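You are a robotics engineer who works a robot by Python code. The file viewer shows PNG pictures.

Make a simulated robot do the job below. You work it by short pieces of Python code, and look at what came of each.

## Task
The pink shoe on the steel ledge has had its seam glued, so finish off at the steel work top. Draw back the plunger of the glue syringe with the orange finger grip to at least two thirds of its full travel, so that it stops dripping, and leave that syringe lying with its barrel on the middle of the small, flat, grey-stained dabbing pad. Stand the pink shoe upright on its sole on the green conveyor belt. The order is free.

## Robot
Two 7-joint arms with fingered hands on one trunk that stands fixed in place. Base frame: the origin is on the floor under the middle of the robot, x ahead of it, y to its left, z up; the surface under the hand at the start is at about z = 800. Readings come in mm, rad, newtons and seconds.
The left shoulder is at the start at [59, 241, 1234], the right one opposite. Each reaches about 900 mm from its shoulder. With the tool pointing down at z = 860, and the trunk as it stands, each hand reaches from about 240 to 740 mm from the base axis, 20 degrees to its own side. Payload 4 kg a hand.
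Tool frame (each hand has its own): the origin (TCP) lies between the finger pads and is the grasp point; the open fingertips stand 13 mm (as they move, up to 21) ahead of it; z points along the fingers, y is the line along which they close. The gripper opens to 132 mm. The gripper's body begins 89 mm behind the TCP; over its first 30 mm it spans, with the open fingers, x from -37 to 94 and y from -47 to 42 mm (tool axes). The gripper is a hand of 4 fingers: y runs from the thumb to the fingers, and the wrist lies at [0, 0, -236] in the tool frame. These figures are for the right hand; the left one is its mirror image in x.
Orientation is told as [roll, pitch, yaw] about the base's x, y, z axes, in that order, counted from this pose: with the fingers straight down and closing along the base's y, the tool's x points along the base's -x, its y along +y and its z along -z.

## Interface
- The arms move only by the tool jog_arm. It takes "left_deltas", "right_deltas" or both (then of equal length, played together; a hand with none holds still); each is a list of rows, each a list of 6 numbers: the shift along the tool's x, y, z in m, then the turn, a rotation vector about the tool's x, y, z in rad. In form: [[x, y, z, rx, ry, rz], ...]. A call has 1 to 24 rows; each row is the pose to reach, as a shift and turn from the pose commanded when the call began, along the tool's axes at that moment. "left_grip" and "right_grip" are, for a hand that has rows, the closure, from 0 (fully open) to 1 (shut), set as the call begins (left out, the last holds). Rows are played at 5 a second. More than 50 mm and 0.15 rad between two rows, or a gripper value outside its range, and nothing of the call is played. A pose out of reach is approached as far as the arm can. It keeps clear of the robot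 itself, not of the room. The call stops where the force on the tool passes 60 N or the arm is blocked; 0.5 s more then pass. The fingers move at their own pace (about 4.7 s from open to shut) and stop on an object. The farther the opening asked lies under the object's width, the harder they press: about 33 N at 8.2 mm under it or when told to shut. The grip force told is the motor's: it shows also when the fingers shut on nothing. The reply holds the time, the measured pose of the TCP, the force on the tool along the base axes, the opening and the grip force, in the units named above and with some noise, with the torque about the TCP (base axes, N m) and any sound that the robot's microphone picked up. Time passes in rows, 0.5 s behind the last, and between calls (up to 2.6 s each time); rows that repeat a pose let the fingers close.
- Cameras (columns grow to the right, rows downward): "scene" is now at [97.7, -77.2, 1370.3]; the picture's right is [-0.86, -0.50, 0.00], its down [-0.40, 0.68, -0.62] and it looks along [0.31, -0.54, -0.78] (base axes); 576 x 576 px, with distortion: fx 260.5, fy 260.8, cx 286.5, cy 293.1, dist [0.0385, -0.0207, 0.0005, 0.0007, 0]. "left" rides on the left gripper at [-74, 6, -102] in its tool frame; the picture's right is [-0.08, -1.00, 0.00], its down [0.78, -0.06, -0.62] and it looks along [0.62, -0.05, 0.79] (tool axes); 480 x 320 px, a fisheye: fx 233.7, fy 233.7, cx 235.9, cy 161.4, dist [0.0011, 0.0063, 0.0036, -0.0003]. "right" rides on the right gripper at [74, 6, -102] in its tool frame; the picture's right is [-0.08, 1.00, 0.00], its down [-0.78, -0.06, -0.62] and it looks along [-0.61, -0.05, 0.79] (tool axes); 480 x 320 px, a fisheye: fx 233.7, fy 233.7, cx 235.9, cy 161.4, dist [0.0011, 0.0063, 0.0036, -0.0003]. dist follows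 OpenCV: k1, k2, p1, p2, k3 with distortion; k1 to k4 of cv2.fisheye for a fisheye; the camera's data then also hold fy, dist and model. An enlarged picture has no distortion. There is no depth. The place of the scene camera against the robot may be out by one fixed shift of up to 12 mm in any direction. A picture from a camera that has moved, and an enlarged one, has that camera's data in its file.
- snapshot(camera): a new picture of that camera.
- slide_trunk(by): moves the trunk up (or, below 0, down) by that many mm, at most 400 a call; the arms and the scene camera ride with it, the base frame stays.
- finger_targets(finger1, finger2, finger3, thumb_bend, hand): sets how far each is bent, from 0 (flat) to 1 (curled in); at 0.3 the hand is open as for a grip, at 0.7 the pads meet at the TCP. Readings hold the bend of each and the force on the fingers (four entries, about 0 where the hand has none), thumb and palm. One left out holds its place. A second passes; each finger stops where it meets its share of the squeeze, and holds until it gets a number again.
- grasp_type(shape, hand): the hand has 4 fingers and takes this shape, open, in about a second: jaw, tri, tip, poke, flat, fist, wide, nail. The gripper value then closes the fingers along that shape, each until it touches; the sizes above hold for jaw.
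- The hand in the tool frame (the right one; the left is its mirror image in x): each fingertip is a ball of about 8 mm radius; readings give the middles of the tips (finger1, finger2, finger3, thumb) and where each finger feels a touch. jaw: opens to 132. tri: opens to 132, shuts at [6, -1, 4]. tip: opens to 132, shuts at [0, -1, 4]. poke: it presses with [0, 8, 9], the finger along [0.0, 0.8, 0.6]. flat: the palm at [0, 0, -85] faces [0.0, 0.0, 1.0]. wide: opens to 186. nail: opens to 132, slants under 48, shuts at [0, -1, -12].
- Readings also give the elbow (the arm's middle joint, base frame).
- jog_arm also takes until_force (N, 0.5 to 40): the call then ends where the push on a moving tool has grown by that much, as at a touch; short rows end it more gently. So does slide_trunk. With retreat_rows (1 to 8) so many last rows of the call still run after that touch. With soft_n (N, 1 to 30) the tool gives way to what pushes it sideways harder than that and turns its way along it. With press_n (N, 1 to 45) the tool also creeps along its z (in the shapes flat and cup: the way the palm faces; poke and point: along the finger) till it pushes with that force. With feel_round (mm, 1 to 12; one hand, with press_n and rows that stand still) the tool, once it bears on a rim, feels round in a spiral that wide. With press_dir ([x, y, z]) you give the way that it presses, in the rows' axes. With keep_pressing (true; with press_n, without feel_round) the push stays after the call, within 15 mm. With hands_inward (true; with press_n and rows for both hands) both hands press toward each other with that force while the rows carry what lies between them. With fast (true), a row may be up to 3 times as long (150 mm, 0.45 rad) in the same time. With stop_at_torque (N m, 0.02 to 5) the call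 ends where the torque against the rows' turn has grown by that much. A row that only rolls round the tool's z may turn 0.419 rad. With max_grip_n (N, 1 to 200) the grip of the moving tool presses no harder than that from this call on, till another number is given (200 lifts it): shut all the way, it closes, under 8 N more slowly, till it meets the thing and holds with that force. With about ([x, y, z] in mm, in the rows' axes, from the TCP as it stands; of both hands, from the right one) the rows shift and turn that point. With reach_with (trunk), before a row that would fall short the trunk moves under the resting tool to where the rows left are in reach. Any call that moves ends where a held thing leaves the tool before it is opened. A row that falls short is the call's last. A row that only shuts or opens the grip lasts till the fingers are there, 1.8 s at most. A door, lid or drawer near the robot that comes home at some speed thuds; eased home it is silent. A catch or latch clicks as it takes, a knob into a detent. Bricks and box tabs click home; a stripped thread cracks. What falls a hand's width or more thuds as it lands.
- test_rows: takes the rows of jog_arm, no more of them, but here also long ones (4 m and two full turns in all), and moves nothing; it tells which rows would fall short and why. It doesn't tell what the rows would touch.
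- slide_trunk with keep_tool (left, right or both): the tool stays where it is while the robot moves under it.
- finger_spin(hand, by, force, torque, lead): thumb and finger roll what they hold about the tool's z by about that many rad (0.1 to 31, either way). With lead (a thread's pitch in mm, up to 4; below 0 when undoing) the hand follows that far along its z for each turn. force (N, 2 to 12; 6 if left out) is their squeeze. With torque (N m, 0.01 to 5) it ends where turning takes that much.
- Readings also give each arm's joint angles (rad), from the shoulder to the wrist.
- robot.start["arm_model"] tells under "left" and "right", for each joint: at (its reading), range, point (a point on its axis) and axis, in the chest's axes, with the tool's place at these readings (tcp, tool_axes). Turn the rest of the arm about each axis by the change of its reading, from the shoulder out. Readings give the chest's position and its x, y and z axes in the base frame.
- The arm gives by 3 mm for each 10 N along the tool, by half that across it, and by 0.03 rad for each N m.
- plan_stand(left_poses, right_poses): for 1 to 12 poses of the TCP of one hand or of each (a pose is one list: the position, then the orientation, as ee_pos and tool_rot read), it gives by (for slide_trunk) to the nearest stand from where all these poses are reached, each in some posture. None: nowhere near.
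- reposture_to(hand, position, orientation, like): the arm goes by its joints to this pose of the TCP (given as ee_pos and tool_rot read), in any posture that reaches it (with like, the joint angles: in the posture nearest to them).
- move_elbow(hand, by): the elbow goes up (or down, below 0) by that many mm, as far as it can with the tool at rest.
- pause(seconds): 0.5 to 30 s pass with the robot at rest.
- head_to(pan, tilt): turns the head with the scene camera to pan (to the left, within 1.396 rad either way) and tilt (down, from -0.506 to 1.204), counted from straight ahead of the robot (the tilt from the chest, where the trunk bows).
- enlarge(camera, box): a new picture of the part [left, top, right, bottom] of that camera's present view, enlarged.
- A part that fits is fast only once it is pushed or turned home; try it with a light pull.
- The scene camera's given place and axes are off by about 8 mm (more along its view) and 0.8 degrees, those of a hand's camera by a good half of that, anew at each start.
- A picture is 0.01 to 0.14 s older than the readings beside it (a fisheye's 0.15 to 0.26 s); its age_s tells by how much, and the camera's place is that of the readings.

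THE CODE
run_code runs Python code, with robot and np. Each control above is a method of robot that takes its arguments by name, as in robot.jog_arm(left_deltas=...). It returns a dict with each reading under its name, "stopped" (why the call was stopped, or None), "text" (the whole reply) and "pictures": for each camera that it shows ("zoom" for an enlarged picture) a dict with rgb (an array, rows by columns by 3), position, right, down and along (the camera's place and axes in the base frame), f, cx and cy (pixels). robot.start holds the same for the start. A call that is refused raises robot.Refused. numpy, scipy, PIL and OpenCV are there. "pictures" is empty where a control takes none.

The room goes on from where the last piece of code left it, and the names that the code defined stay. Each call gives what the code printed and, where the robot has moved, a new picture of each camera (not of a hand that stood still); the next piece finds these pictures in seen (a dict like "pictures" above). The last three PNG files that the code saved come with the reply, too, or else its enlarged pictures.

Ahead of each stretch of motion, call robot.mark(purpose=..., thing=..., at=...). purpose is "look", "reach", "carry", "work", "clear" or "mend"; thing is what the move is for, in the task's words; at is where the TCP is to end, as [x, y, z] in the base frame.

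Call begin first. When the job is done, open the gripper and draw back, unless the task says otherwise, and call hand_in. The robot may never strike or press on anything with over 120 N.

Request:
begin()

```text
The code runs in /workdir/runs/start0.
time_s: 0.0
left_ee_pos: [459.8, -4.0, 1106.3]
left_tool_rot: [-0.001, 0.0, 0.001]
left_force: [-0.3, -0.4, -0.6]
left_ft_torque: [0.01, 0.01, 0.03]
left_width: 132.0
left_finger_force: 0.0
left_shape: jaw
left_bend: [0.3, 0.3, 0.3, 0.3]
left_finger forces: [0.1, 0.0, 0.0, 0.1, 0.1, 0.0]
left_fingertips: [[-23.4, 74.0, 5.2], [-0.2, 73.6, 4.3], [23.0, 73.9, 4.8], [-0.3, -76.3, 4.2]]
left_joint angles: [2.227, 0.195, 1.141, 1.693, 2.169, 1.262, -0.302]
left_elbow: [341.7, 280.8, 1423.2]
right_ee_pos: [358.4, -545.1, 1016.2]
right_tool_rot: [0.001, 0.0, -0.001]
right_force: [-0.1, -0.5, -0.3]
right_ft_torque: [0.01, 0.0, 0.0]
right_width: 132.1
right_finger_force: 0.0
right_shape: jaw
right_bend: [0.3, 0.3, 0.3, 0.3]
right_finger forces: [0.0, 0.1, 0.0, 0.0, 0.1, 0.1]
right_fingertips: [[22.7, 74.5, 4.9], [0.5, 74.7, 4.9], [-23.6, 74.7, 4.8], [-0.5, -74.6, 4.1]]
right_joint angles: [2.213, 0.01, -1.094, 1.932, -2.072, 0.977, -0.063]
right_elbow: [348.1, -272.8, 1416.4]
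trunk travel left (down, up): [-246.0, 105.0]
chest position: [39.2, 0.0, 1235.3]
chest axes: [[0.9994, 0.0, -0.0344], [0.0, 1.0, 0.0], [0.0344, 0.0, 0.9994]]
head pan, tilt: [-1.042, 0.902]
at 0 s; pictures: scene, right, left
```

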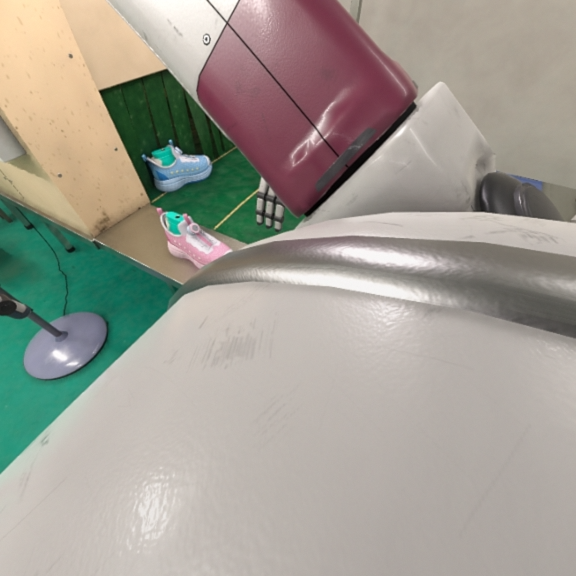

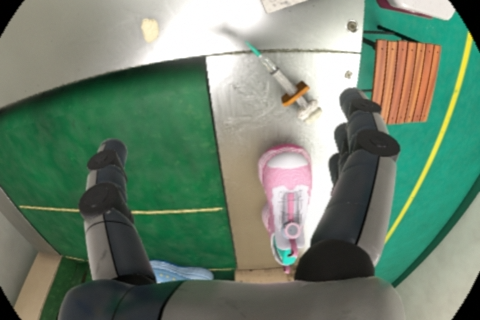

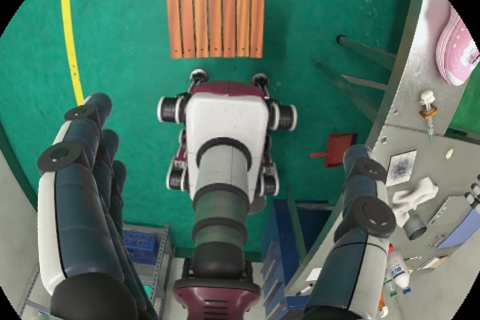

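```python
import numpy as np, cv2
from PIL import Image
s=robot.start
print(s.keys())
for k,v in s.items():
    if k not in('pictures','text'): print(k,v)
for k,p in s['pictures'].items():
    print(k,{a:b for a,b in p.items() if a!='rgb'})
def save(p,name,sc=2):
    im=Image.fromarray(np.asarray(p['rgb']).astype(np.uint8)); im=im.resize((im.width*sc,im.height*sc),Image.LANCZOS); im.save(name)
save(s['pictures']['right'],'r.png',3);save(s['pictures']['left'],'l.png',3);save(s['pictures']['scene'],'s.png',2)
```

```text
dict_keys(['stopped', 'text', 'time_s', 'left_ee_pos', 'left_tool_rot', 'left_force', 'left_ft_torque', 'left_width', 'left_finger_force', 'left_shape', 'left_bend', 'left_finger forces', 'left_fingertips', 'left_joint angles', 'left_elbow', 'right_ee_pos', 'right_tool_rot', 'right_force', 'right_ft_torque', 'right_width', 'right_finger_force', 'right_shape', 'right_bend', 'right_finger forces', 'right_fingertips', 'right_joint angles', 'right_elbow', 'trunk travel left (down, up)', 'chest position', 'chest axes', 'head pan, tilt', 'pictures', 'arm_model'])
stopped None
time_s 0.0
left_ee_pos [459.8, -4.0, 1106.3]
left_tool_rot [-0.001, 0.0, 0.001]
left_force [-0.3, -0.4, -0.6]
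left_ft_torque [0.01, 0.01, 0.03]
left_width 132.0
left_finger_force 0.0
left_shape jaw
left_bend [0.3, 0.3, 0.3, 0.3]
left_finger forces [0.1, 0.0, 0.0, 0.1, 0.1, 0.0]
left_fingertips [[-23.4, 74.0, 5.2], [-0.2, 73.6, 4.3], [23.0, 73.9, 4.8], [-0.3, -76.3, 4.2]]
left_joint angles [2.227, 0.195, 1.141, 1.693, 2.169, 1.262, -0.302]
left_elbow [341.7, 280.8, 1423.2]
right_ee_pos [358.4, -545.1, 1016.2]
right_tool_rot [0.001, 0.0, -0.001]
right_force [-0.1, -0.5, -0.3]
right_ft_torque [0.01, 0.0, 0.0]
right_width 132.1
right_finger_force 0.0
right_shape jaw
right_bend [0.3, 0.3, 0.3, 0.3]
right_finger forces [0.0, 0.1, 0.0, 0.0, 0.1, 0.1]
right_fingertips [[22.7, 74.5, 4.9], [0.5, 74.7, 4.9], [-23.6, 74.7, 4.8], [-0.5, -74.6, 4.1]]
right_joint angles [2.213, 0.01, -1.094, 1.932, -2.072, 0.977, -0.063]
right_elbow [348.1, -272.8, 1416.4]
trunk travel left (down, up) [-246.0, 105.0]
chest position [39.2, 0.0, 1235.3]
chest axes [[0.9994, 0.0, -0.0344], [0.0, 1.0, 0.0], [0.0344, 0.0, 0.9994]]
head pan, tilt [-1.042, 0.902]
arm_model {'left': {'at': [2.22652, 0.196, 1.14214, 1.69367, 2.16962, 1.2624, -0.30264], 'range': [[-1.15192, 2.96706], [-0.40143, 2.56563], [-2.56563, 2.56563], [0.03491, 2.51327], [-2.86234, 2.86234], [-2.00713, 2.00713], [-3.00197, 3.00197]], 'point': [[20.0, 170.2, 0.0], [20.0, 241.2, 0.0], [100.0, 261.2, 61.6], [298.8, 280.9, 198.5], [353.7, 191.2, 186.0], [417.4, -4.6, 122.9], [419.3, -4.6, 67.9]], 'axis': [[0.0, -1.0, 0.0], [-0.6098, 0.0, 0.7926], [-0.7774, -0.1947, -0.5981], [0.4904, 0.4078, -0.7702], [-0.2956, 0.9092, 0.2932], [0.9536, 0.2991, 0.0338], [-0.0354, 0.0001, 0.9994]], 'slides': [False, False, False, False, False, False, False], 'tcp': [425.8, -4.7, -113.3], 'tool_axes': [[-0.9994, -0.0011, -0.0354], [-0.0011, 1.0, -0.0002], [0.0354, -0.0001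, -0.9994]]}, 'right': {'at': [2.2122, 0.01012, -1.0938, 1.9326, -2.07205, 0.97686, -0.06301], 'range': [[-1.15192, 2.96706], [-0.40143, 2.56563], [-2.56563, 2.56563], [0.03491, 2.51327], [-2.86234, 2.86234], [-2.00713, 2.00713], [-3.00197, 3.00197]], 'point': [[20.0, -170.2, 0.0], [20.0, -241.2, 0.0], [102.5, -242.2, 61.6], [303.1, -271.7, 194.0], [325.4, -365.4, 150.1], [318.2, -543.6, 29.3], [320.1, -543.6, -25.7]], 'axis': [[0.0, -1.0, 0.0], [0.5983, 0.0, -0.8012], [0.8012, -0.0101, 0.5983], [0.5353, 0.4591, -0.709], [-0.0333, -0.8272, -0.5609], [0.9974, -0.0634, 0.0342], [0.0343, -0.0002, -0.9994]], 'slides': [False, False, False, False, False, False, False], 'tcp': [326.3, -543.7, -206.9], 'tool_axes': [[-0.9994, 0.0004, -0.0343], [0.0004, 1.0, -0.0002], [0.0343, -0.0002, -0.9994]]}}
scene {'position': array([  97.7,  -77.2, 1370.3]), 'right': array([-0.8637, -0.5039,  0.    ]), 'down': array([-0.3955,  0.6779, -0.6197]), 'along': array([ 0.3123, -0.5352, -0.7849]), 'f': 260.5, 'cx': 286.5, 'cy': 293.1, 'fy': 260.8, 'dist': array([ 0.0385, -0.0207,  0.0005,  0.0007,  0.    ]), 'model': 'radial', 'age_s': 0.048}
right {'position': array([ 284.2, -537.6, 1119.9]), 'right': array([ 7.75e-02,  9.97e-01, -7.00e-04]), 'down': array([ 0.7846, -0.0605,  0.617 ]), 'along': array([ 0.6151, -0.0484, -0.787 ]), 'f': 233.7, 'cx': 235.9, 'cy': 161.4, 'fy': 233.7, 'dist': array([ 0.0011,  0.0063,  0.0036, -0.0003]), 'model': 'fisheye', 'age_s': 0.206}
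left {'position': array([5.3390e+02, 6.0000e-01, 1.2098e+03]), 'right': array([ 7.850e-02, -9.969e-01,  1.000e-04]), 'down': array([-0.7859, -0.0618,  0.6153]), 'along': array([-0.6134, -0.0484, -0.7883]), 'f': 233.7, 'cx': 235.9, 'cy': 161.4, 'fy': 233.7, 'dist': array([ 0.0011,  0.0063,  0.0036, -0.0003]), 'model': 'fisheye', 'age_s': 0.222}
at 0 s; pictures: r.png, l.png, s.png
```

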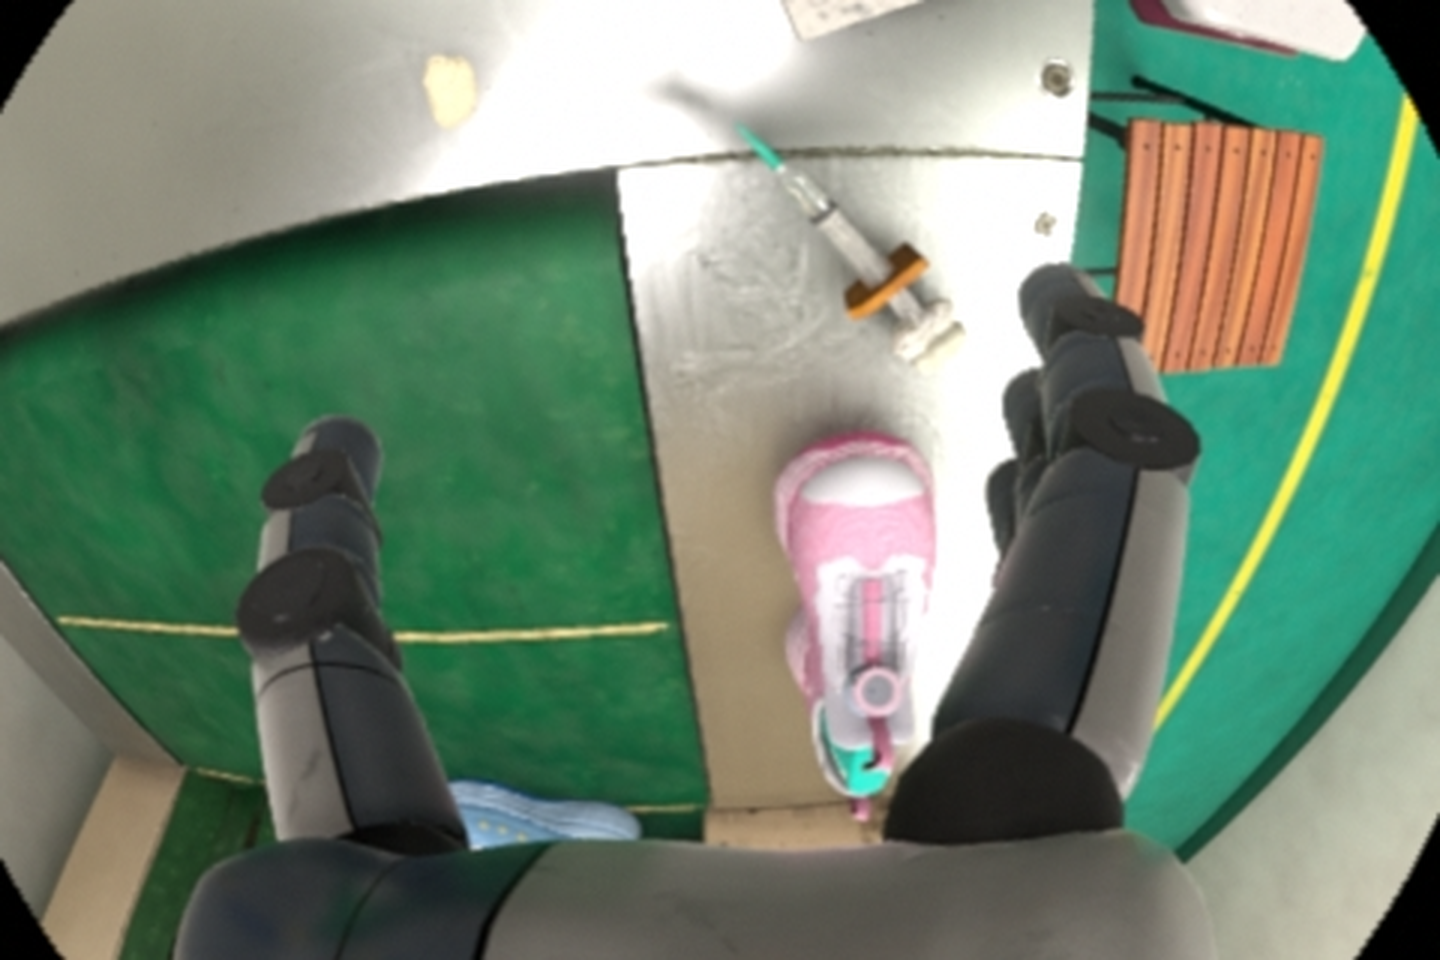

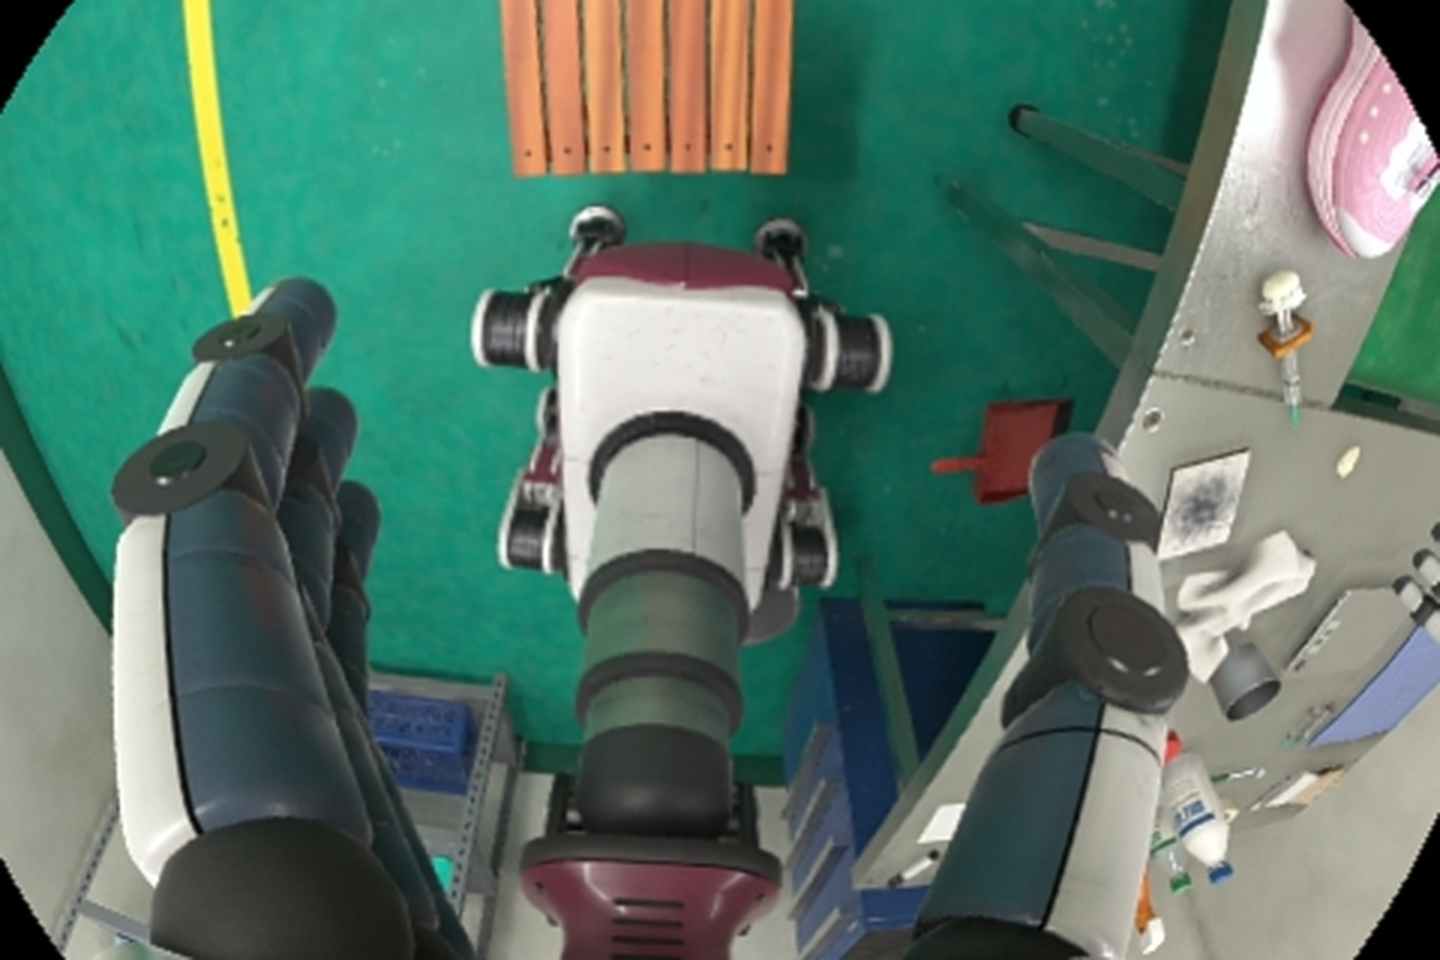

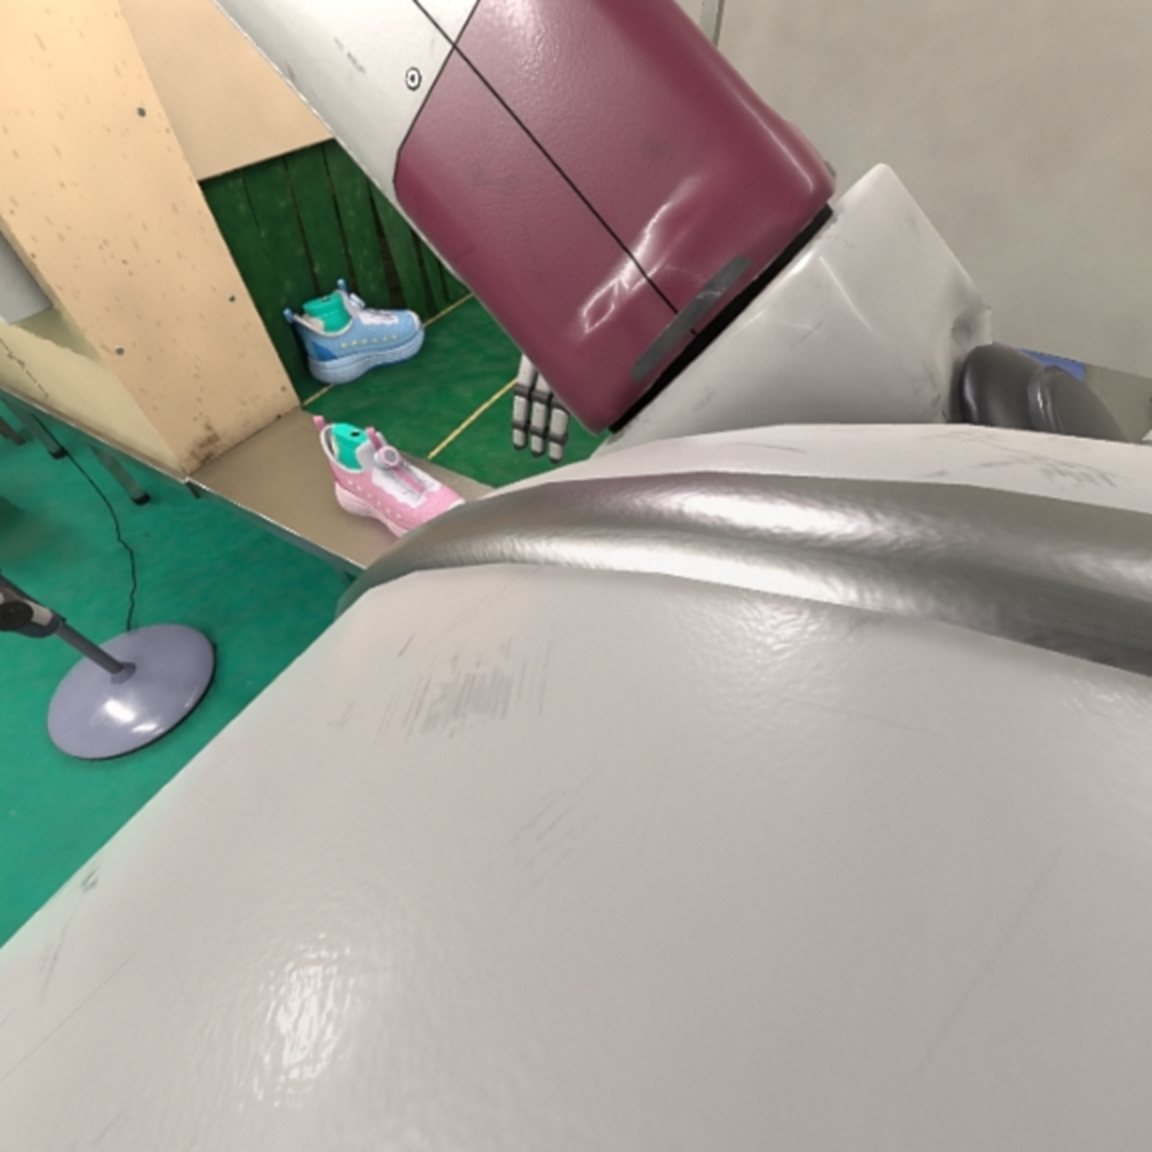

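```python
from scipy.spatial.transform import Rotation as R
def ray(p,u,v):
    f=p['f'];fy=p.get('fy',f)
    K=np.array([[f,0,p['cx']],[0,fy,p['cy']],[0,0,1.]])
    pt=np.array([[[u,v]]],float)
    m=p.get('model',None)
    if m=='fisheye':
        x=(u-p['cx'])/f;y=(v-p['cy'])/fy
        td=np.hypot(x,y);k=p['dist'];t=td
        for _ in range(30):
            g=t*(1+k[0]*t**2+k[1]*t**4+k[2]*t**6+k[3]*t**8)-td
            dg=1+3*k[0]*t**2+5*k[1]*t**4+7*k[2]*t**6+9*k[3]*t**8
            t-=g/dg
        d=np.array([np.sin(t)*x/max(td,1e-9),np.sin(t)*y/max(td,1e-9),np.cos(t)])
    elif m=='radial':
        x,y=cv2.undistortPoints(pt,K,np.array(p['dist']))[0,0]; d=np.array([x,y,1])
    else:
        d=np.array([(u-p['cx'])/f,(v-p['cy'])/fy,1])
    w=d[0]*np.array(p['right'])+d[1]*np.array(p['down'])+d[2]*np.array(p['along'])
    return np.array(p['position'],float),w/np.linalg.norm(w)
def atz(p,u,v,z):
    o,d=ray(p,u,v);return o+d*(z-o[2])/d[2]
def proj(p,X):
    d=np.array(X,float)-np.array(p['position'])
    M=np.array([p['right'],p['down'],p['along']]).T
    c=np.linalg.solve(M,d)
    f=p['f'];fy=p.get('fy',f);m=p.get('model',None)
    if m=='fisheye':
        r=np.hypot(c[0],c[1]);t=np.arctan2(r,c[2]);k=p['dist']
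        td=t*(1+k[0]*t**2+k[1]*t**4+k[2]*t**6+k[3]*t**8)
        return np.array([p['cx']+f*td*c[0]/r,p['cy']+fy*td*c[1]/r])
    x,y=c[0]/c[2],c[1]/c[2]
    if m=='radial':
        k=p['dist'];r2=x*x+y*y;g=1+k[0]*r2+k[1]*r2**2+k[4]*r2**3
        x,y=x*g+2*k[2]*x*y+k[3]*(r2+2*x*x),y*g+k[2]*(r2+2*y*y)+2*k[3]*x*y
    return np.array([p['cx']+f*x,p['cy']+fy*y])
def tri(*obs):
    A=np.zeros((3,3));b=np.zeros(3);L=[]
    for p,u,v in obs:
        o,d=ray(p,u,v);P=np.eye(3)-np.outer(d,d);A+=P;b+=P@o;L.append((o,P))
    X=np.linalg.solve(A,b)
    return X.round(1),[round(float(np.linalg.norm(P@(X-o))),1) for o,P in L]
np.set_printoptions(suppress=True,precision=3)
P0=robot.start['pictures']
zr=robot.enlarge(camera='right',box=[230,25,340,135])['pictures']['zoom']
zl=robot.enlarge(camera='left',box=[385,80,465,160])['pictures']['zoom']
zl2=robot.enlarge(camera='left',box=[365,130,480,245])['pictures']['zoom']
for z in(zr,zl,zl2): print(z['rgb'].shape,{a:b for a,b in z.items() if a!='rgb'})
```

```text
(480, 480, 3) {'position': array([ 284.2, -537.6, 1119.9]), 'right': array([ 0.077,  0.997, -0.001]), 'down': array([ 0.785, -0.06 ,  0.617]), 'along': array([ 0.615, -0.048, -0.787]), 'f': 798.4, 'cx': 33.4, 'cy': 570.2, 'age_s': 0.206}
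(480, 480, 3) {'position': array([ 533.9,    0.6, 1209.8]), 'right': array([ 0.079, -0.997,  0.   ]), 'down': array([-0.786, -0.062,  0.615]), 'along': array([-0.613, -0.048, -0.788]), 'f': 583.8, 'cx': -431.9, 'cy': 403.8, 'age_s': 0.222}
(480, 480, 3) {'position': array([ 533.9,    0.6, 1209.8]), 'right': array([ 0.079, -0.997,  0.   ]), 'down': array([-0.786, -0.062,  0.615]), 'along': array([-0.613, -0.048, -0.788]), 'f': 405.9, 'cx': -251.3, 'cy': 158.7, 'age_s': 0.222}
at 0 s; pictures: 002_zoom.png, 003_zoom.png, 004_zoom.png
```

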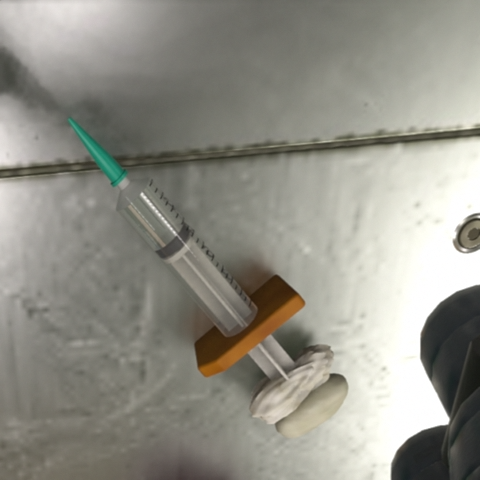

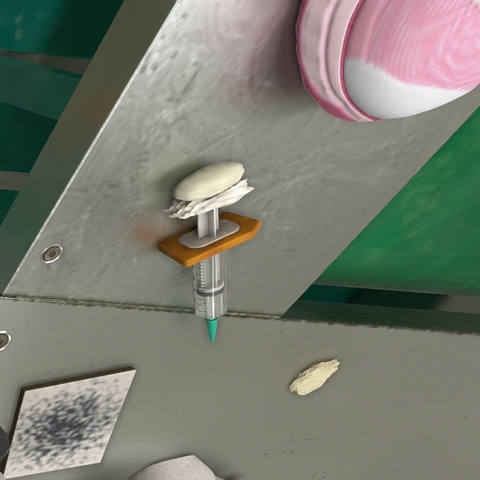

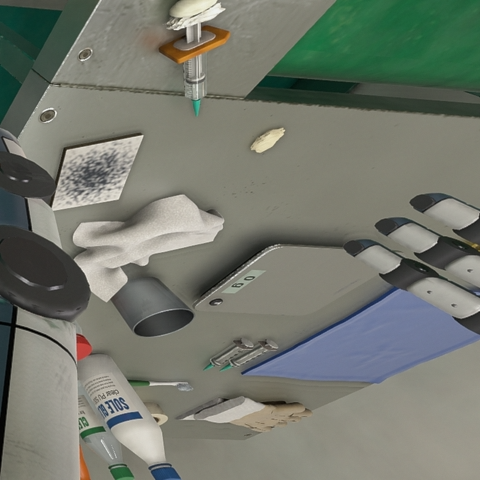

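```python
zr1=robot.enlarge(camera='right',box=[272,72,332,132])['pictures']['zoom']
zr2=robot.enlarge(camera='right',box=[240,35,305,100])['pictures']['zoom']
zl1=robot.enlarge(camera='left',box=[402,86,460,144])['pictures']['zoom']
save(zr1,'a.png');save(zr2,'b.png');save(zl1,'c.png')
```

```text
at 0 s; pictures: a.png, b.png, c.png
```

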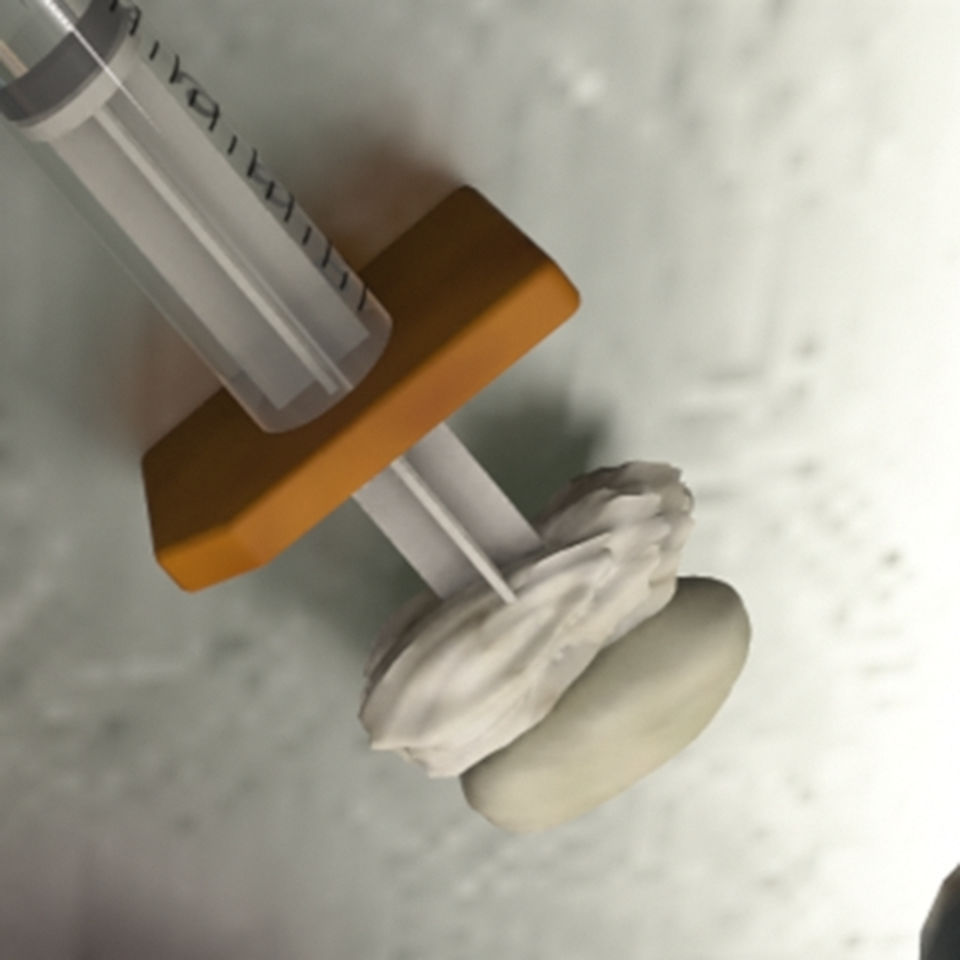

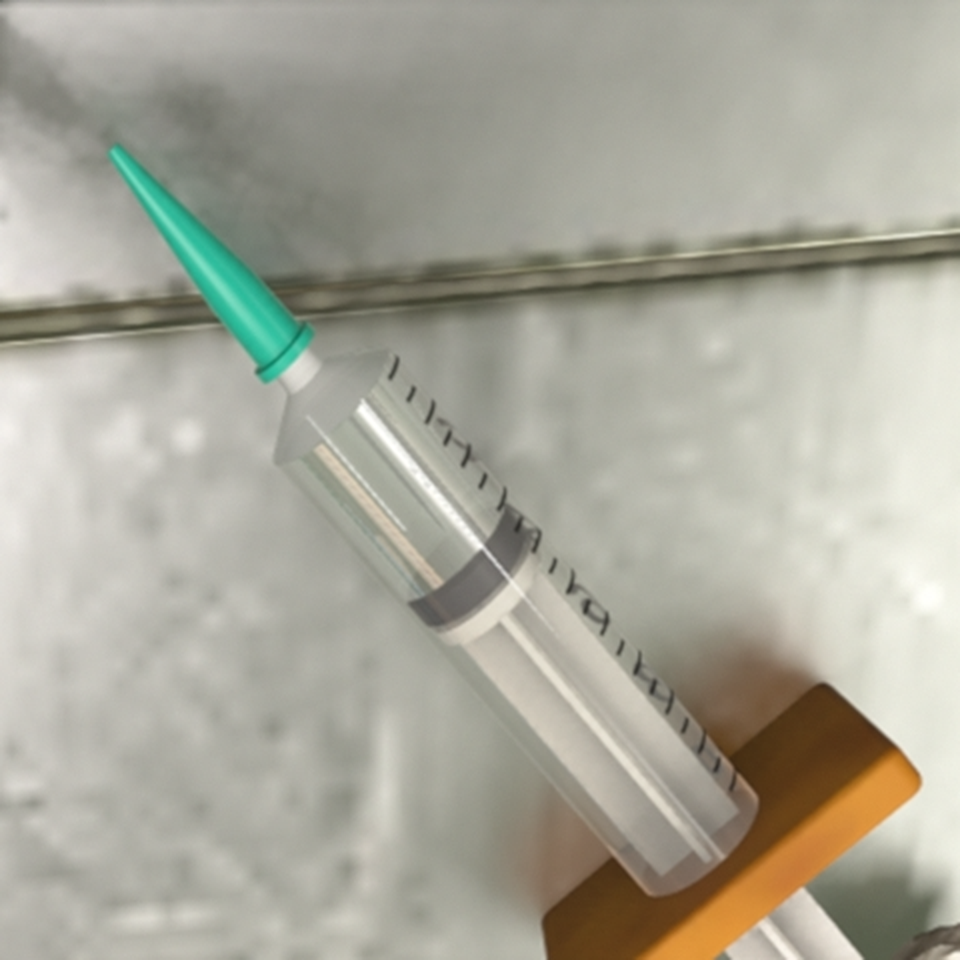

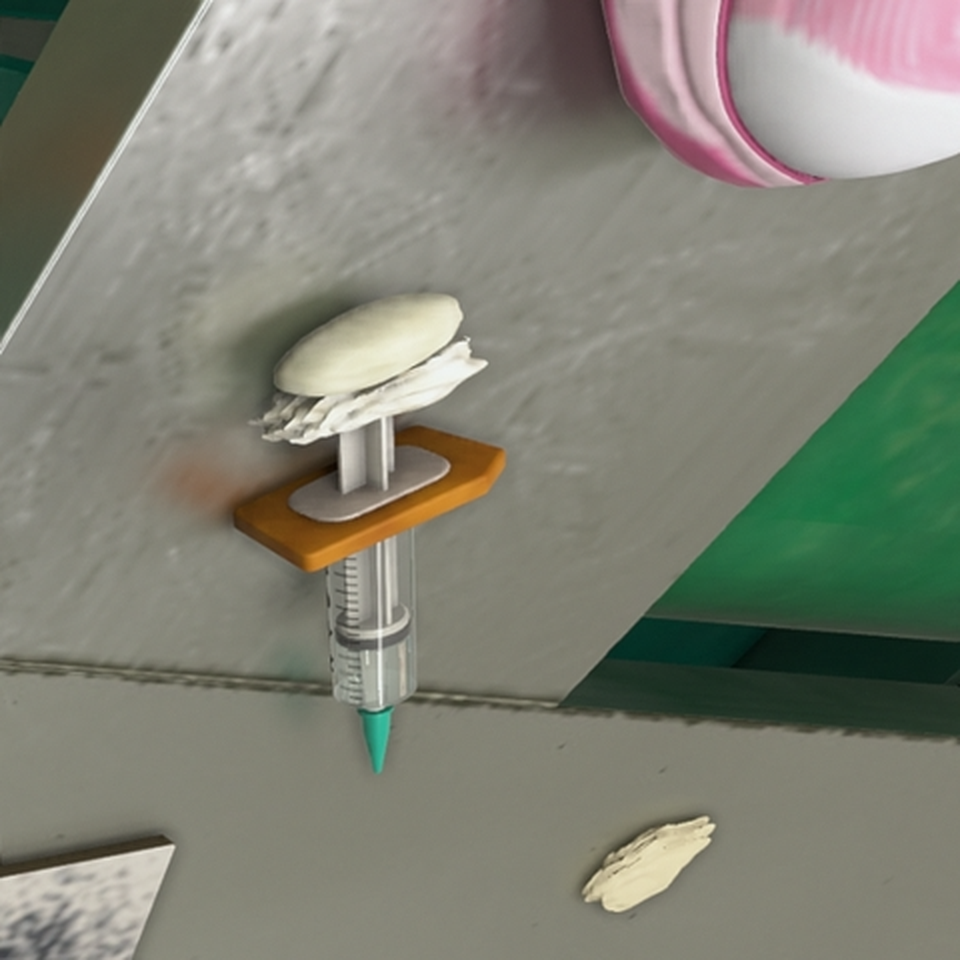

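```python
print('tip',tri((zr2,57,74.5),(zl1,188.5,386)))
print('cone base',tri((zr2,142,176),(zl1,187.5,355)))
print('stopper',tri((zr2,236,284),(zl1,187,313)))
print('orange top corner (robot side)',tri((zr1,284,141),(zl1,155,282)))
print('orange far tip',tri((zr1,88,287),(zl1,252,228)))
print('orange bottom corner robot side',tri((zr1,234,94),(zl1,118,264)))
print('knob',tri((zr1,303,352),(zl1,184,172)))
print('wad',tri((zr1,265,309),(zl1,185,195)))
print('screw',tri((zr,472,233),(zl,52,254)))
print('screw2',tri((P0['right'],1056/3,77/3),(zl2,48,115)))
print('corner ledge',tri((P0['right'],616/3,168/3),(zl1,280,352)))
print('crumb',tri((P0['right'],450/3,90/3),(zl1,325,432)))
print('pad corner',tri((P0['right'],803/3,39/3),(zl1,87,423)))
for z in (800,803,):
  print([atz(zl2,u,v,z).round(0) for u,v in [(66,150),(143,135),(119,199),(53,210)]])
print('ledge edge',[atz(P0['right'],u/3,v/3,800).round(0) for u,v in [(616,168),(660,490),(708,805),(1085,158),(1095,10),(1075,260)]])
```

```text
tip (array([ 329.7, -528.7,  815. ]), [1.6, 1.6])
cone base (array([ 349.4, -512.3,  814.9]), [1.5, 1.5])
stopper (array([ 373.4, -492.7,  813.8]), [0.5, 0.5])
orange top corner (robot side) (array([ 394. , -446.8,  826.1]), [0.5, 0.5])
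orange far tip (array([ 423.5, -480.9,  820.6]), [0.1, 0.1])
orange bottom corner robot side (array([ 393.3, -449.6,  799.6]), [0.9, 0.9])
knob (array([ 445.5, -433.2,  812.9]), [0.2, 0.2])
wad (array([ 434.8, -442.4,  813. ]), [0.1, 0.1])
screw (array([ 383.7, -375.1,  796.6]), [1.3, 1.3])
screw2 (array([ 307.5, -375.9,  796.1]), [1.6, 1.6])
corner ledge (array([ 348.5, -584. ,  800.9]), [0.9, 0.9])
crumb (array([ 299.2, -652.5,  806.7]), [1.0, 1.0])
pad corner (array([ 294.2, -497.8,  805.6]), [1.9, 1.9])
[array([ 260., -422.,  800.]), array([ 290., -503.,  800.]), array([ 185., -543.,  800.]), array([ 157., -463.,  800.])]
[array([ 262., -419.,  803.]), array([ 291., -500.,  803.]), array([ 187., -539.,  803.]), array([ 159., -460.,  803.])]
ledge edge [array([ 350., -585.,  800.]), array([ 536., -585.,  800.]), array([ 947., -589.,  800.]), array([ 348., -359.,  800.]), array([ 274., -360.,  800.]), array([ 402., -357.,  800.])]
at 0 s; pictures: none, as the robot has not moved
```

```python
zs=robot.enlarge(camera='scene',box=[140,185,250,295])['pictures']['zoom']
zrs=robot.enlarge(camera='right',box=[215,135,360,280])['pictures']['zoom']
zs2=robot.enlarge(camera='scene',box=[90,90,310,310])['pictures']['zoom']
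save(zs,'a.png');save(zrs,'b.png');save(zs2,'c.png')
```

```text
at 0 s; pictures: a.png, b.png, c.png
```

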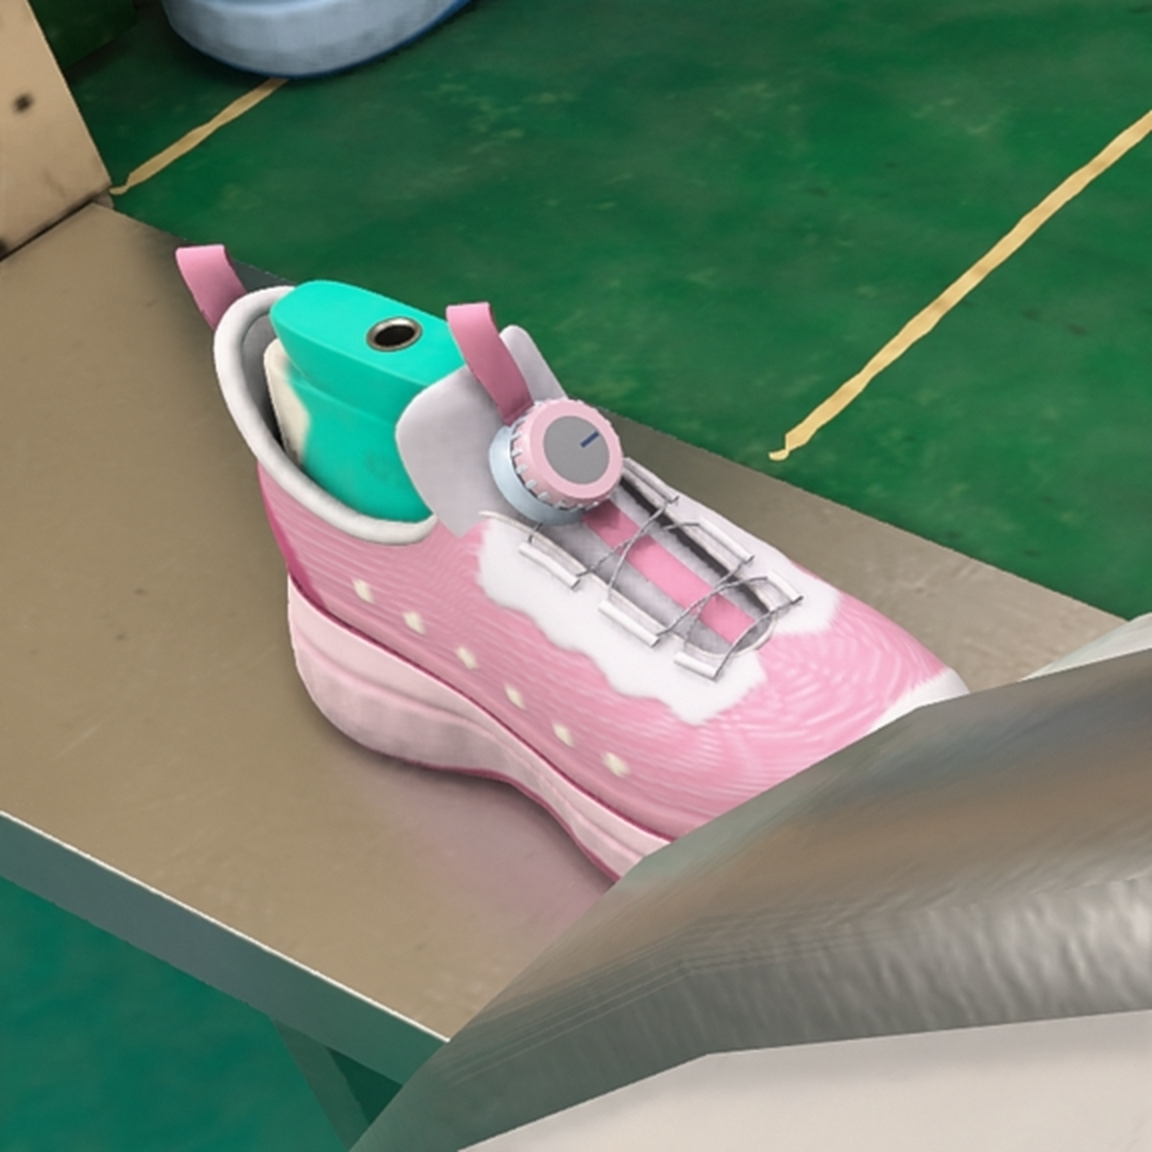

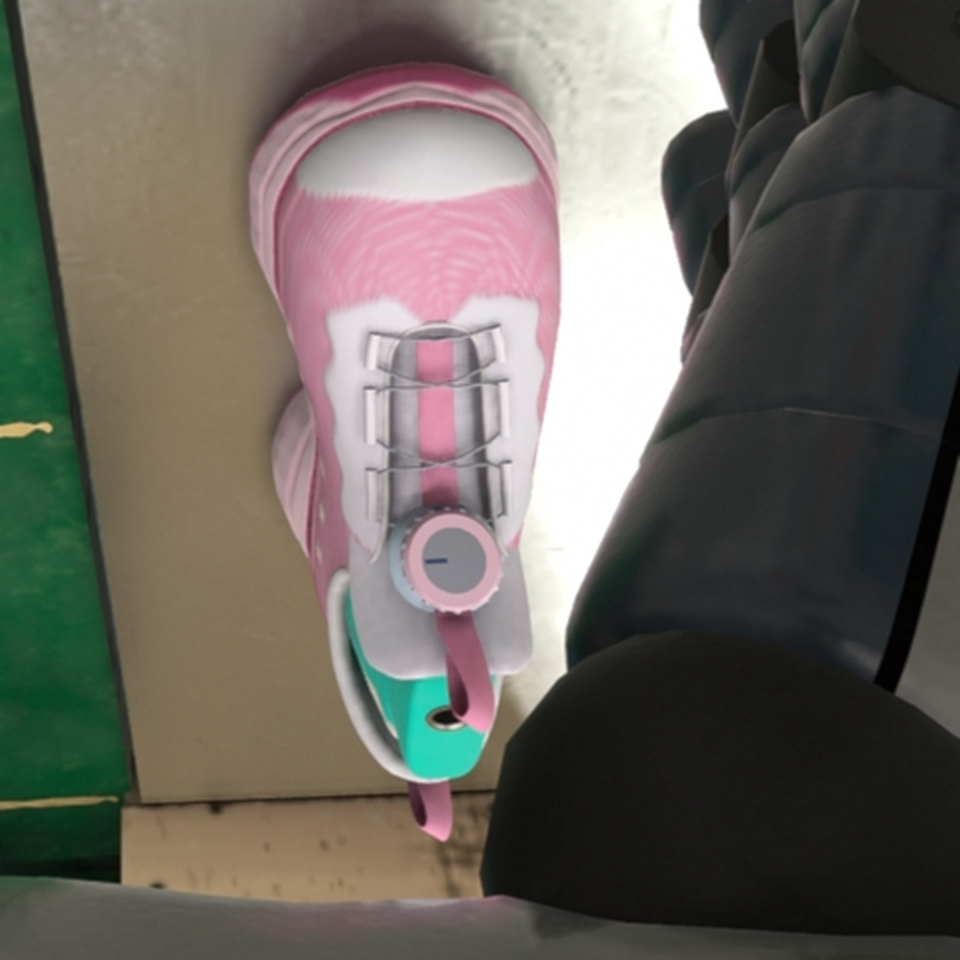

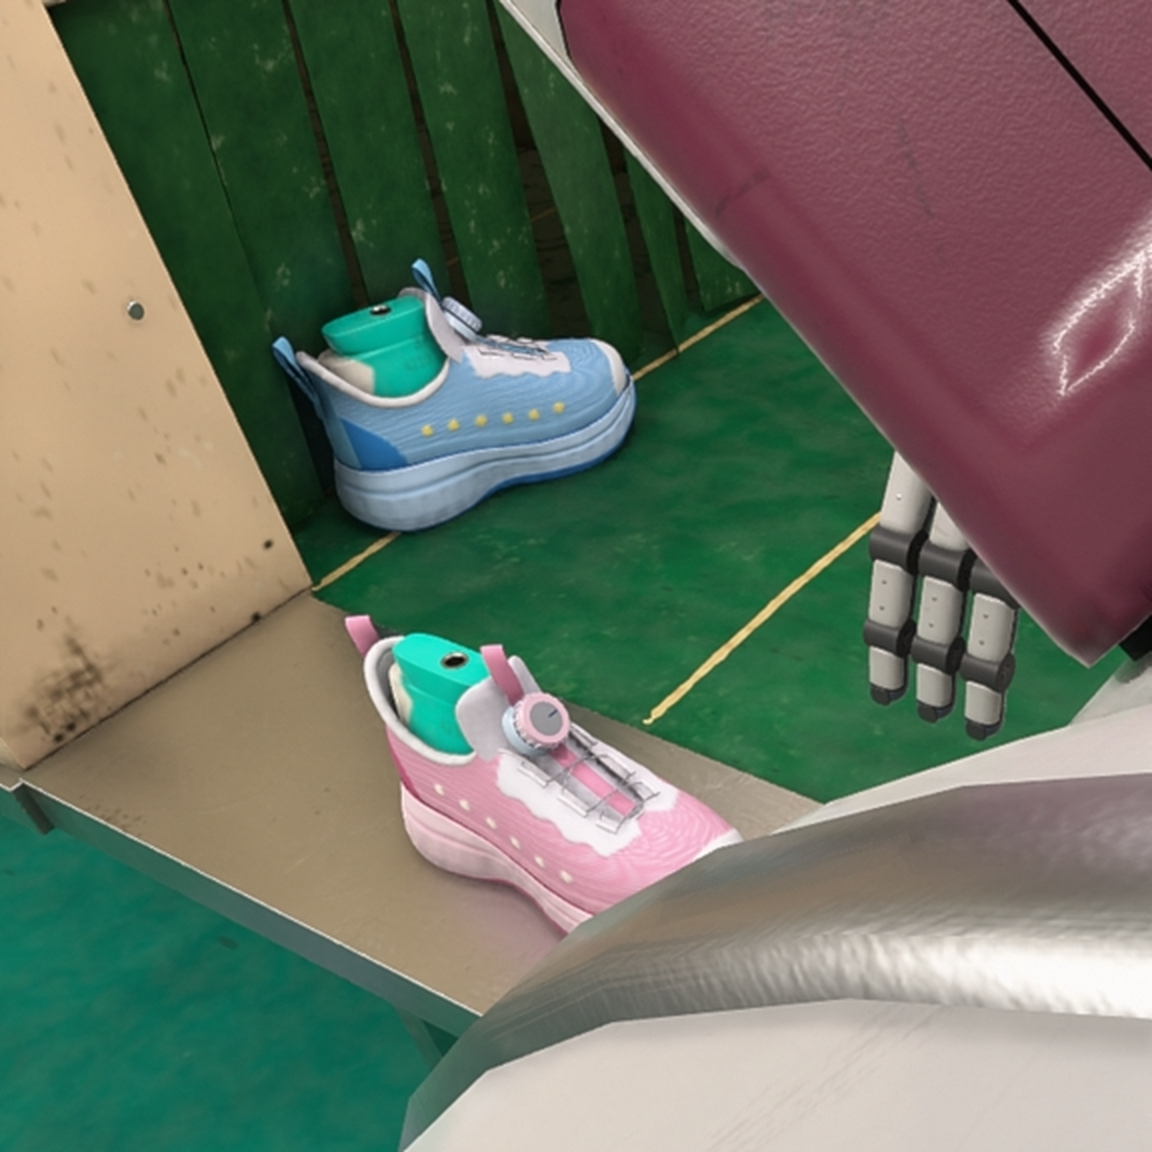

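```python
def T(a,b): return tri((zs,a[0]/2,a[1]/2),(zrs,b[0]/2,b[1]/2))
print('dial',T((574,449),(454,561)))
print('hole',T((394,333),(446,718)))
print('heel tab',T((202,248),(435,835)))
print('tongue tab',T((469,306),(474,728)))
print('lace front',T((752,650),(434,325)))
print('lace x1',T((712,593),(436,383)))
print('lace x2',T((626,543),(438,463)))
print('lace end robot side',T((719,673),(498,326)))
print('lace end far side',T((801,598),(371,332)))
print('yellow end1',T((773,457),(50,429)))
print('yellow end2',T((113,192),(117,800)))
print('ledge corner',T((98,203),(141,802)))
print('last back',T((298,290),(440,777)))
for n,(u,v) in dict(toe=(420,64),l=(250,200),r=(558,180),heell=(273,455),waist=(303,380)).items():
    print(n,[atz(zrs,u/2,v/2,z).round(0) for z in (800,815,830)])
for n,(u,v) in dict(a=(330,725),b=(400,762),c=(500,775),d=(610,880),e=(290,640)).items():
    print(n,[atz(zs,u/2,v/2,z).round(0) for z in (800,815,830)])
print('blue',[atz(zs2,u/2,v/2,790).round(0) for u,v in [(380,528),(450,515),(600,462),(632,425)]])
print('belt',[atz(P0['right'],u/3,v/3,790).round(0) for u,v in [(60,622),(665,627),(190,770),(0,565),(0,360),(300,250),(610,200)]])
print('toe',tri((zrs,420/2,103/2),(zl1,810/2,180/2)))
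```

```text
dial (array([ 622. , -467.1,  898.2]), [5.8, 5.8])
hole (array([ 683.5, -467.9,  912.9]), [5.3, 5.3])
heel tab (array([ 755.1, -467. ,  916.3]), [4.8, 4.8])
tongue tab (array([ 646.2, -467.1,  935.6]), [4.9, 4.9])
lace front (array([ 572.8, -466.9,  849.5]), [5.9, 5.9])
lace x1 (array([ 583.9, -468.2,  863.4]), [6.5, 6.5])
lace x2 (array([ 612.4, -467. ,  870.1]), [6.1, 6.1])
lace end robot side (array([ 567.8, -449.8,  856.5]), [6.1, 6.1])
lace end far side (array([ 570.1, -486.6,  854.3]), [6.4, 6.4])
yellow end1 (array([ 700.3, -602.1,  774. ]), [6.1, 6.1])
yellow end2 (array([1023.7, -601.4,  771.7]), [4.7, 4.7])
ledge corner (array([1011. , -586.8,  779.4]), [4.7, 4.7])
last back (array([ 718.9, -467.5,  914.3]), [5.3, 5.3])
toe [array([ 504., -467.,  800.]), array([ 494., -470.,  815.]), array([ 484., -473.,  830.])]
l [array([ 553., -518.,  800.]), array([ 541., -519.,  815.]), array([ 528., -520.,  830.])]
r [array([ 553., -420.,  800.]), array([ 540., -425.,  815.]), array([ 527., -431.,  830.])]
heell [array([ 682., -512.,  800.]), array([ 664., -513.,  815.]), array([ 645., -514.,  830.])]
waist [array([ 641., -500.,  800.]), array([ 624., -502.,  815.]), array([ 607., -504.,  830.])]
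a [array([ 714., -418.,  800.]), array([ 698., -409.,  815.]), array([ 682., -401.,  830.])]
b [array([ 685., -417.,  800.]), array([ 669., -408.,  815.]), array([ 654., -400.,  830.])]
c [array([ 655., -428.,  800.]), array([ 640., -419.,  815.]), array([ 626., -410.,  830.])]
d [array([ 598., -412.,  800.]), array([ 585., -404.,  815.]), array([ 572., -395.,  830.])]
e [array([ 753., -440.,  800.]), array([ 735., -430.,  815.]), array([ 718., -421.,  830.])]
blue [array([1023., -674.,  790.]), array([ 990., -715.,  790.]), array([ 943., -835.,  790.]), array([ 960., -895.,  790.])]
belt [array([  680., -1289.,   790.]), array([ 671., -599.,  790.]), array([  983., -1303.,   790.]), array([  594., -1328.,   790.]), array([  379., -1092.,   790.]), array([ 365., -765.,  790.]), array([ 367., -591.,  790.])]
toe (array([ 491.6, -474.8,  838.6]), [1.1, 1.1])
at 0 s; pictures: none, as the robot has not moved
```

```python
za=813.5
tip=atz(zr2,57,74.5,za); kn=atz(zr1,303,352,za)
ax=(kn-tip)/np.linalg.norm(kn-tip); nn=np.array([-ax[1],ax[0],0])
print(tip,kn,ax,np.degrees(np.arctan2(ax[1],ax[0])))
def S(p,u,v,z=za):
    X=atz(p,u/2,v/2,z); return np.array([(X-tip)@ax,(X-tip)@nn]).round(1)
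for n,a in dict(coneL=(zr2,258,378),coneR=(zr2,312,326),shL=(zr2,274,461),shR=(zr2,392,352),stopL=(zr2,410,602),stopR=(zr2,512,508),stop2L=(zr2,447,643),stop2R=(zr2,540,560),endL=(zr2,645,892),endR=(zr2,757,797),
  rodL=(zr1,356,496),rodR=(zr1,445,425),rodL2=(zr1,442,596),rodR2=(zr1,540,540),wadL=(zr1,362,715),wadL2=(zr1,440,777),wadR=(zr1,640,463),wadR2=(zr1,692,505),knL=(zr1,480,815),knR=(zr1,735,590),knEnd=(zr1,645,760)).items():
    print(n,S(*a))
for n,a in dict(ftop1=(zr1,548,257,826.5),ftop2=(zr1,579,305,826.5),ftop3=(zr1,228,524,826.5),ftop4=(zr1,262,566,826.5),fb1=(zr1,465,186,800),fb2=(zr1,142,460,800)).items(): print(n,S(*a))
print('rag',[atz(zl2,u,v,805).round(0) for u,v in [(75,235),(83,222),(125,222),(150,200),(185,195),(224,215),(215,240),(105,300)]])
print('rag hi',[atz(zl2,u,v,830).round(0) for u,v in [(75,235),(83,222),(125,222),(150,200),(185,195),(224,215),(215,240),(105,300)]])
R0=np.diag([-1.,1,-1])
def rot(rpy): return R.from_euler('xyz',rpy).as_matrix()@R0
def rpy(M): return R.from_matrix(M@R0).as_euler('xyz')
print(robot.plan_stand(right_poses=[[378,-489,822,0,0,0.69],[330,-430,965,0,0,1.5],[225,-480,826,0,0,0.69],[620,-468,850,0,0,0],[520,-720,840,0,0,0]],left_poses=[[335,-355,957,-1.571,0,-0.07]]))
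```

```text
[ 331.332 -529.363  813.5  ] [ 444.96  -433.336  813.5  ] [0.764 0.645 0.   ] 40.20095596936319
coneL [25.7 -3.6]
coneR [25.9  3.5]
shL [32.9 -7.8]
shR [33.5  7.8]
stopL [54.2 -6.7]
stopR [54.2  7.2]
stop2L [60.4 -6.6]
stop2R [60.6  6. ]
endL [98.5 -8. ]
endR [98.4  7.7]
rodL [111.1  -5.4]
rodR [111.2   5.3]
rodL2 [126.3  -5.4]
rodR2 [128.2   5.3]
wadL [131.7 -19.1]
wadL2 [143.6 -17.4]
wadR [128.3  17. ]
wadR2 [135.8  18.4]
knL [150.5 -17. ]
knR [147.   16.6]
knEnd [157.4  -0.6]
ftop1 [97.9 22.1]
ftop2 [103.8  21.7]
ftop3 [ 98.2 -14.7]
ftop4 [104.1 -14.9]
fb1 [98.6 20. ]
fb2 [ 98.7 -20.4]
rag [array([ 114., -518.,  805.]), array([ 141., -513.,  805.]), array([ 146., -574.,  805.]), array([ 190., -580.,  805.]), array([ 203., -621.,  805.]), array([ 171., -705.,  805.]), array([ 120., -734.,  805.]), array([ -43., -666.,  805.])]
rag hi [array([ 140., -486.,  830.]), array([ 166., -482.,  830.]), array([ 170., -538.,  830.]), array([ 212., -544.,  830.]), array([ 223., -582.,  830.]), array([ 193., -661.,  830.]), array([ 145., -688.,  830.]), array([  -7., -625.,  830.])]
{'stopped': None, 'text': 'by: None', 'by': None, 'pictures': {}}
at 0 s; pictures: scene
```

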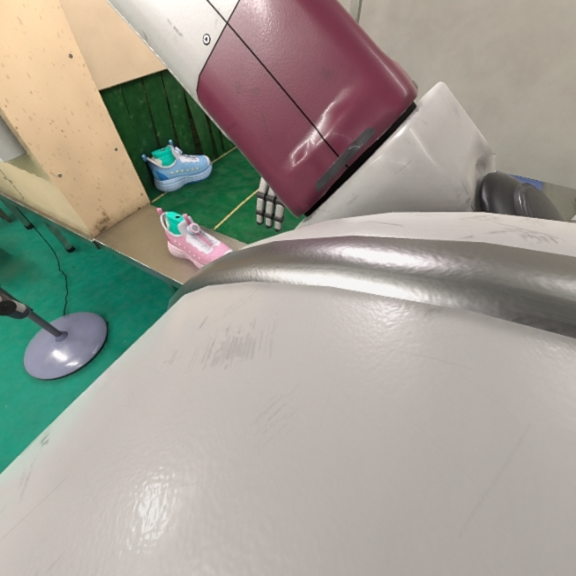

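```python
for p in [[378,-489,822,0,0,0.69],[330,-430,965,0,0,1.5],[225,-480,826,0,0,0.69],[620,-468,850,0,0,0],[600,-468,850,0,-0.3,0],[620,-468,850,0,-0.5,0],[520,-720,840,0,0,0],[520,-720,840,0,-0.5,-0.7],[560,-690,840,0,-0.5,0]]:
    print(p,robot.plan_stand(right_poses=[p])['text'])
for p in [[335,-355,957,-1.571,0,-0.07],[335,-300,957,-1.571,0,0],[400,-330,957,-1.571,0,0],[400,-330,1000,-1.571,0,0.2]]:
    print(p,robot.plan_stand(left_poses=[p])['text'])
```

```text
[378, -489, 822, 0, 0, 0.69] by: 0.0
[330, -430, 965, 0, 0, 1.5] by: 0.0
[225, -480, 826, 0, 0, 0.69] by: 0.0
[620, -468, 850, 0, 0, 0] by: -200.0
[600, -468, 850, 0, -0.3, 0] by: -100.0
[620, -468, 850, 0, -0.5, 0] by: 0.0
[520, -720, 840, 0, 0, 0] by: -200.0
[520, -720, 840, 0, -0.5, -0.7] by: -100.0
[560, -690, 840, 0, -0.5, 0] by: -200.0
[335, -355, 957, -1.571, 0, -0.07] by: -100.0
[335, -300, 957, -1.571, 0, 0] by: 0.0
[400, -330, 957, -1.571, 0, 0] by: -100.0
[400, -330, 1000, -1.571, 0, 0.2] by: 0.0
at 0 s; pictures: scene
```

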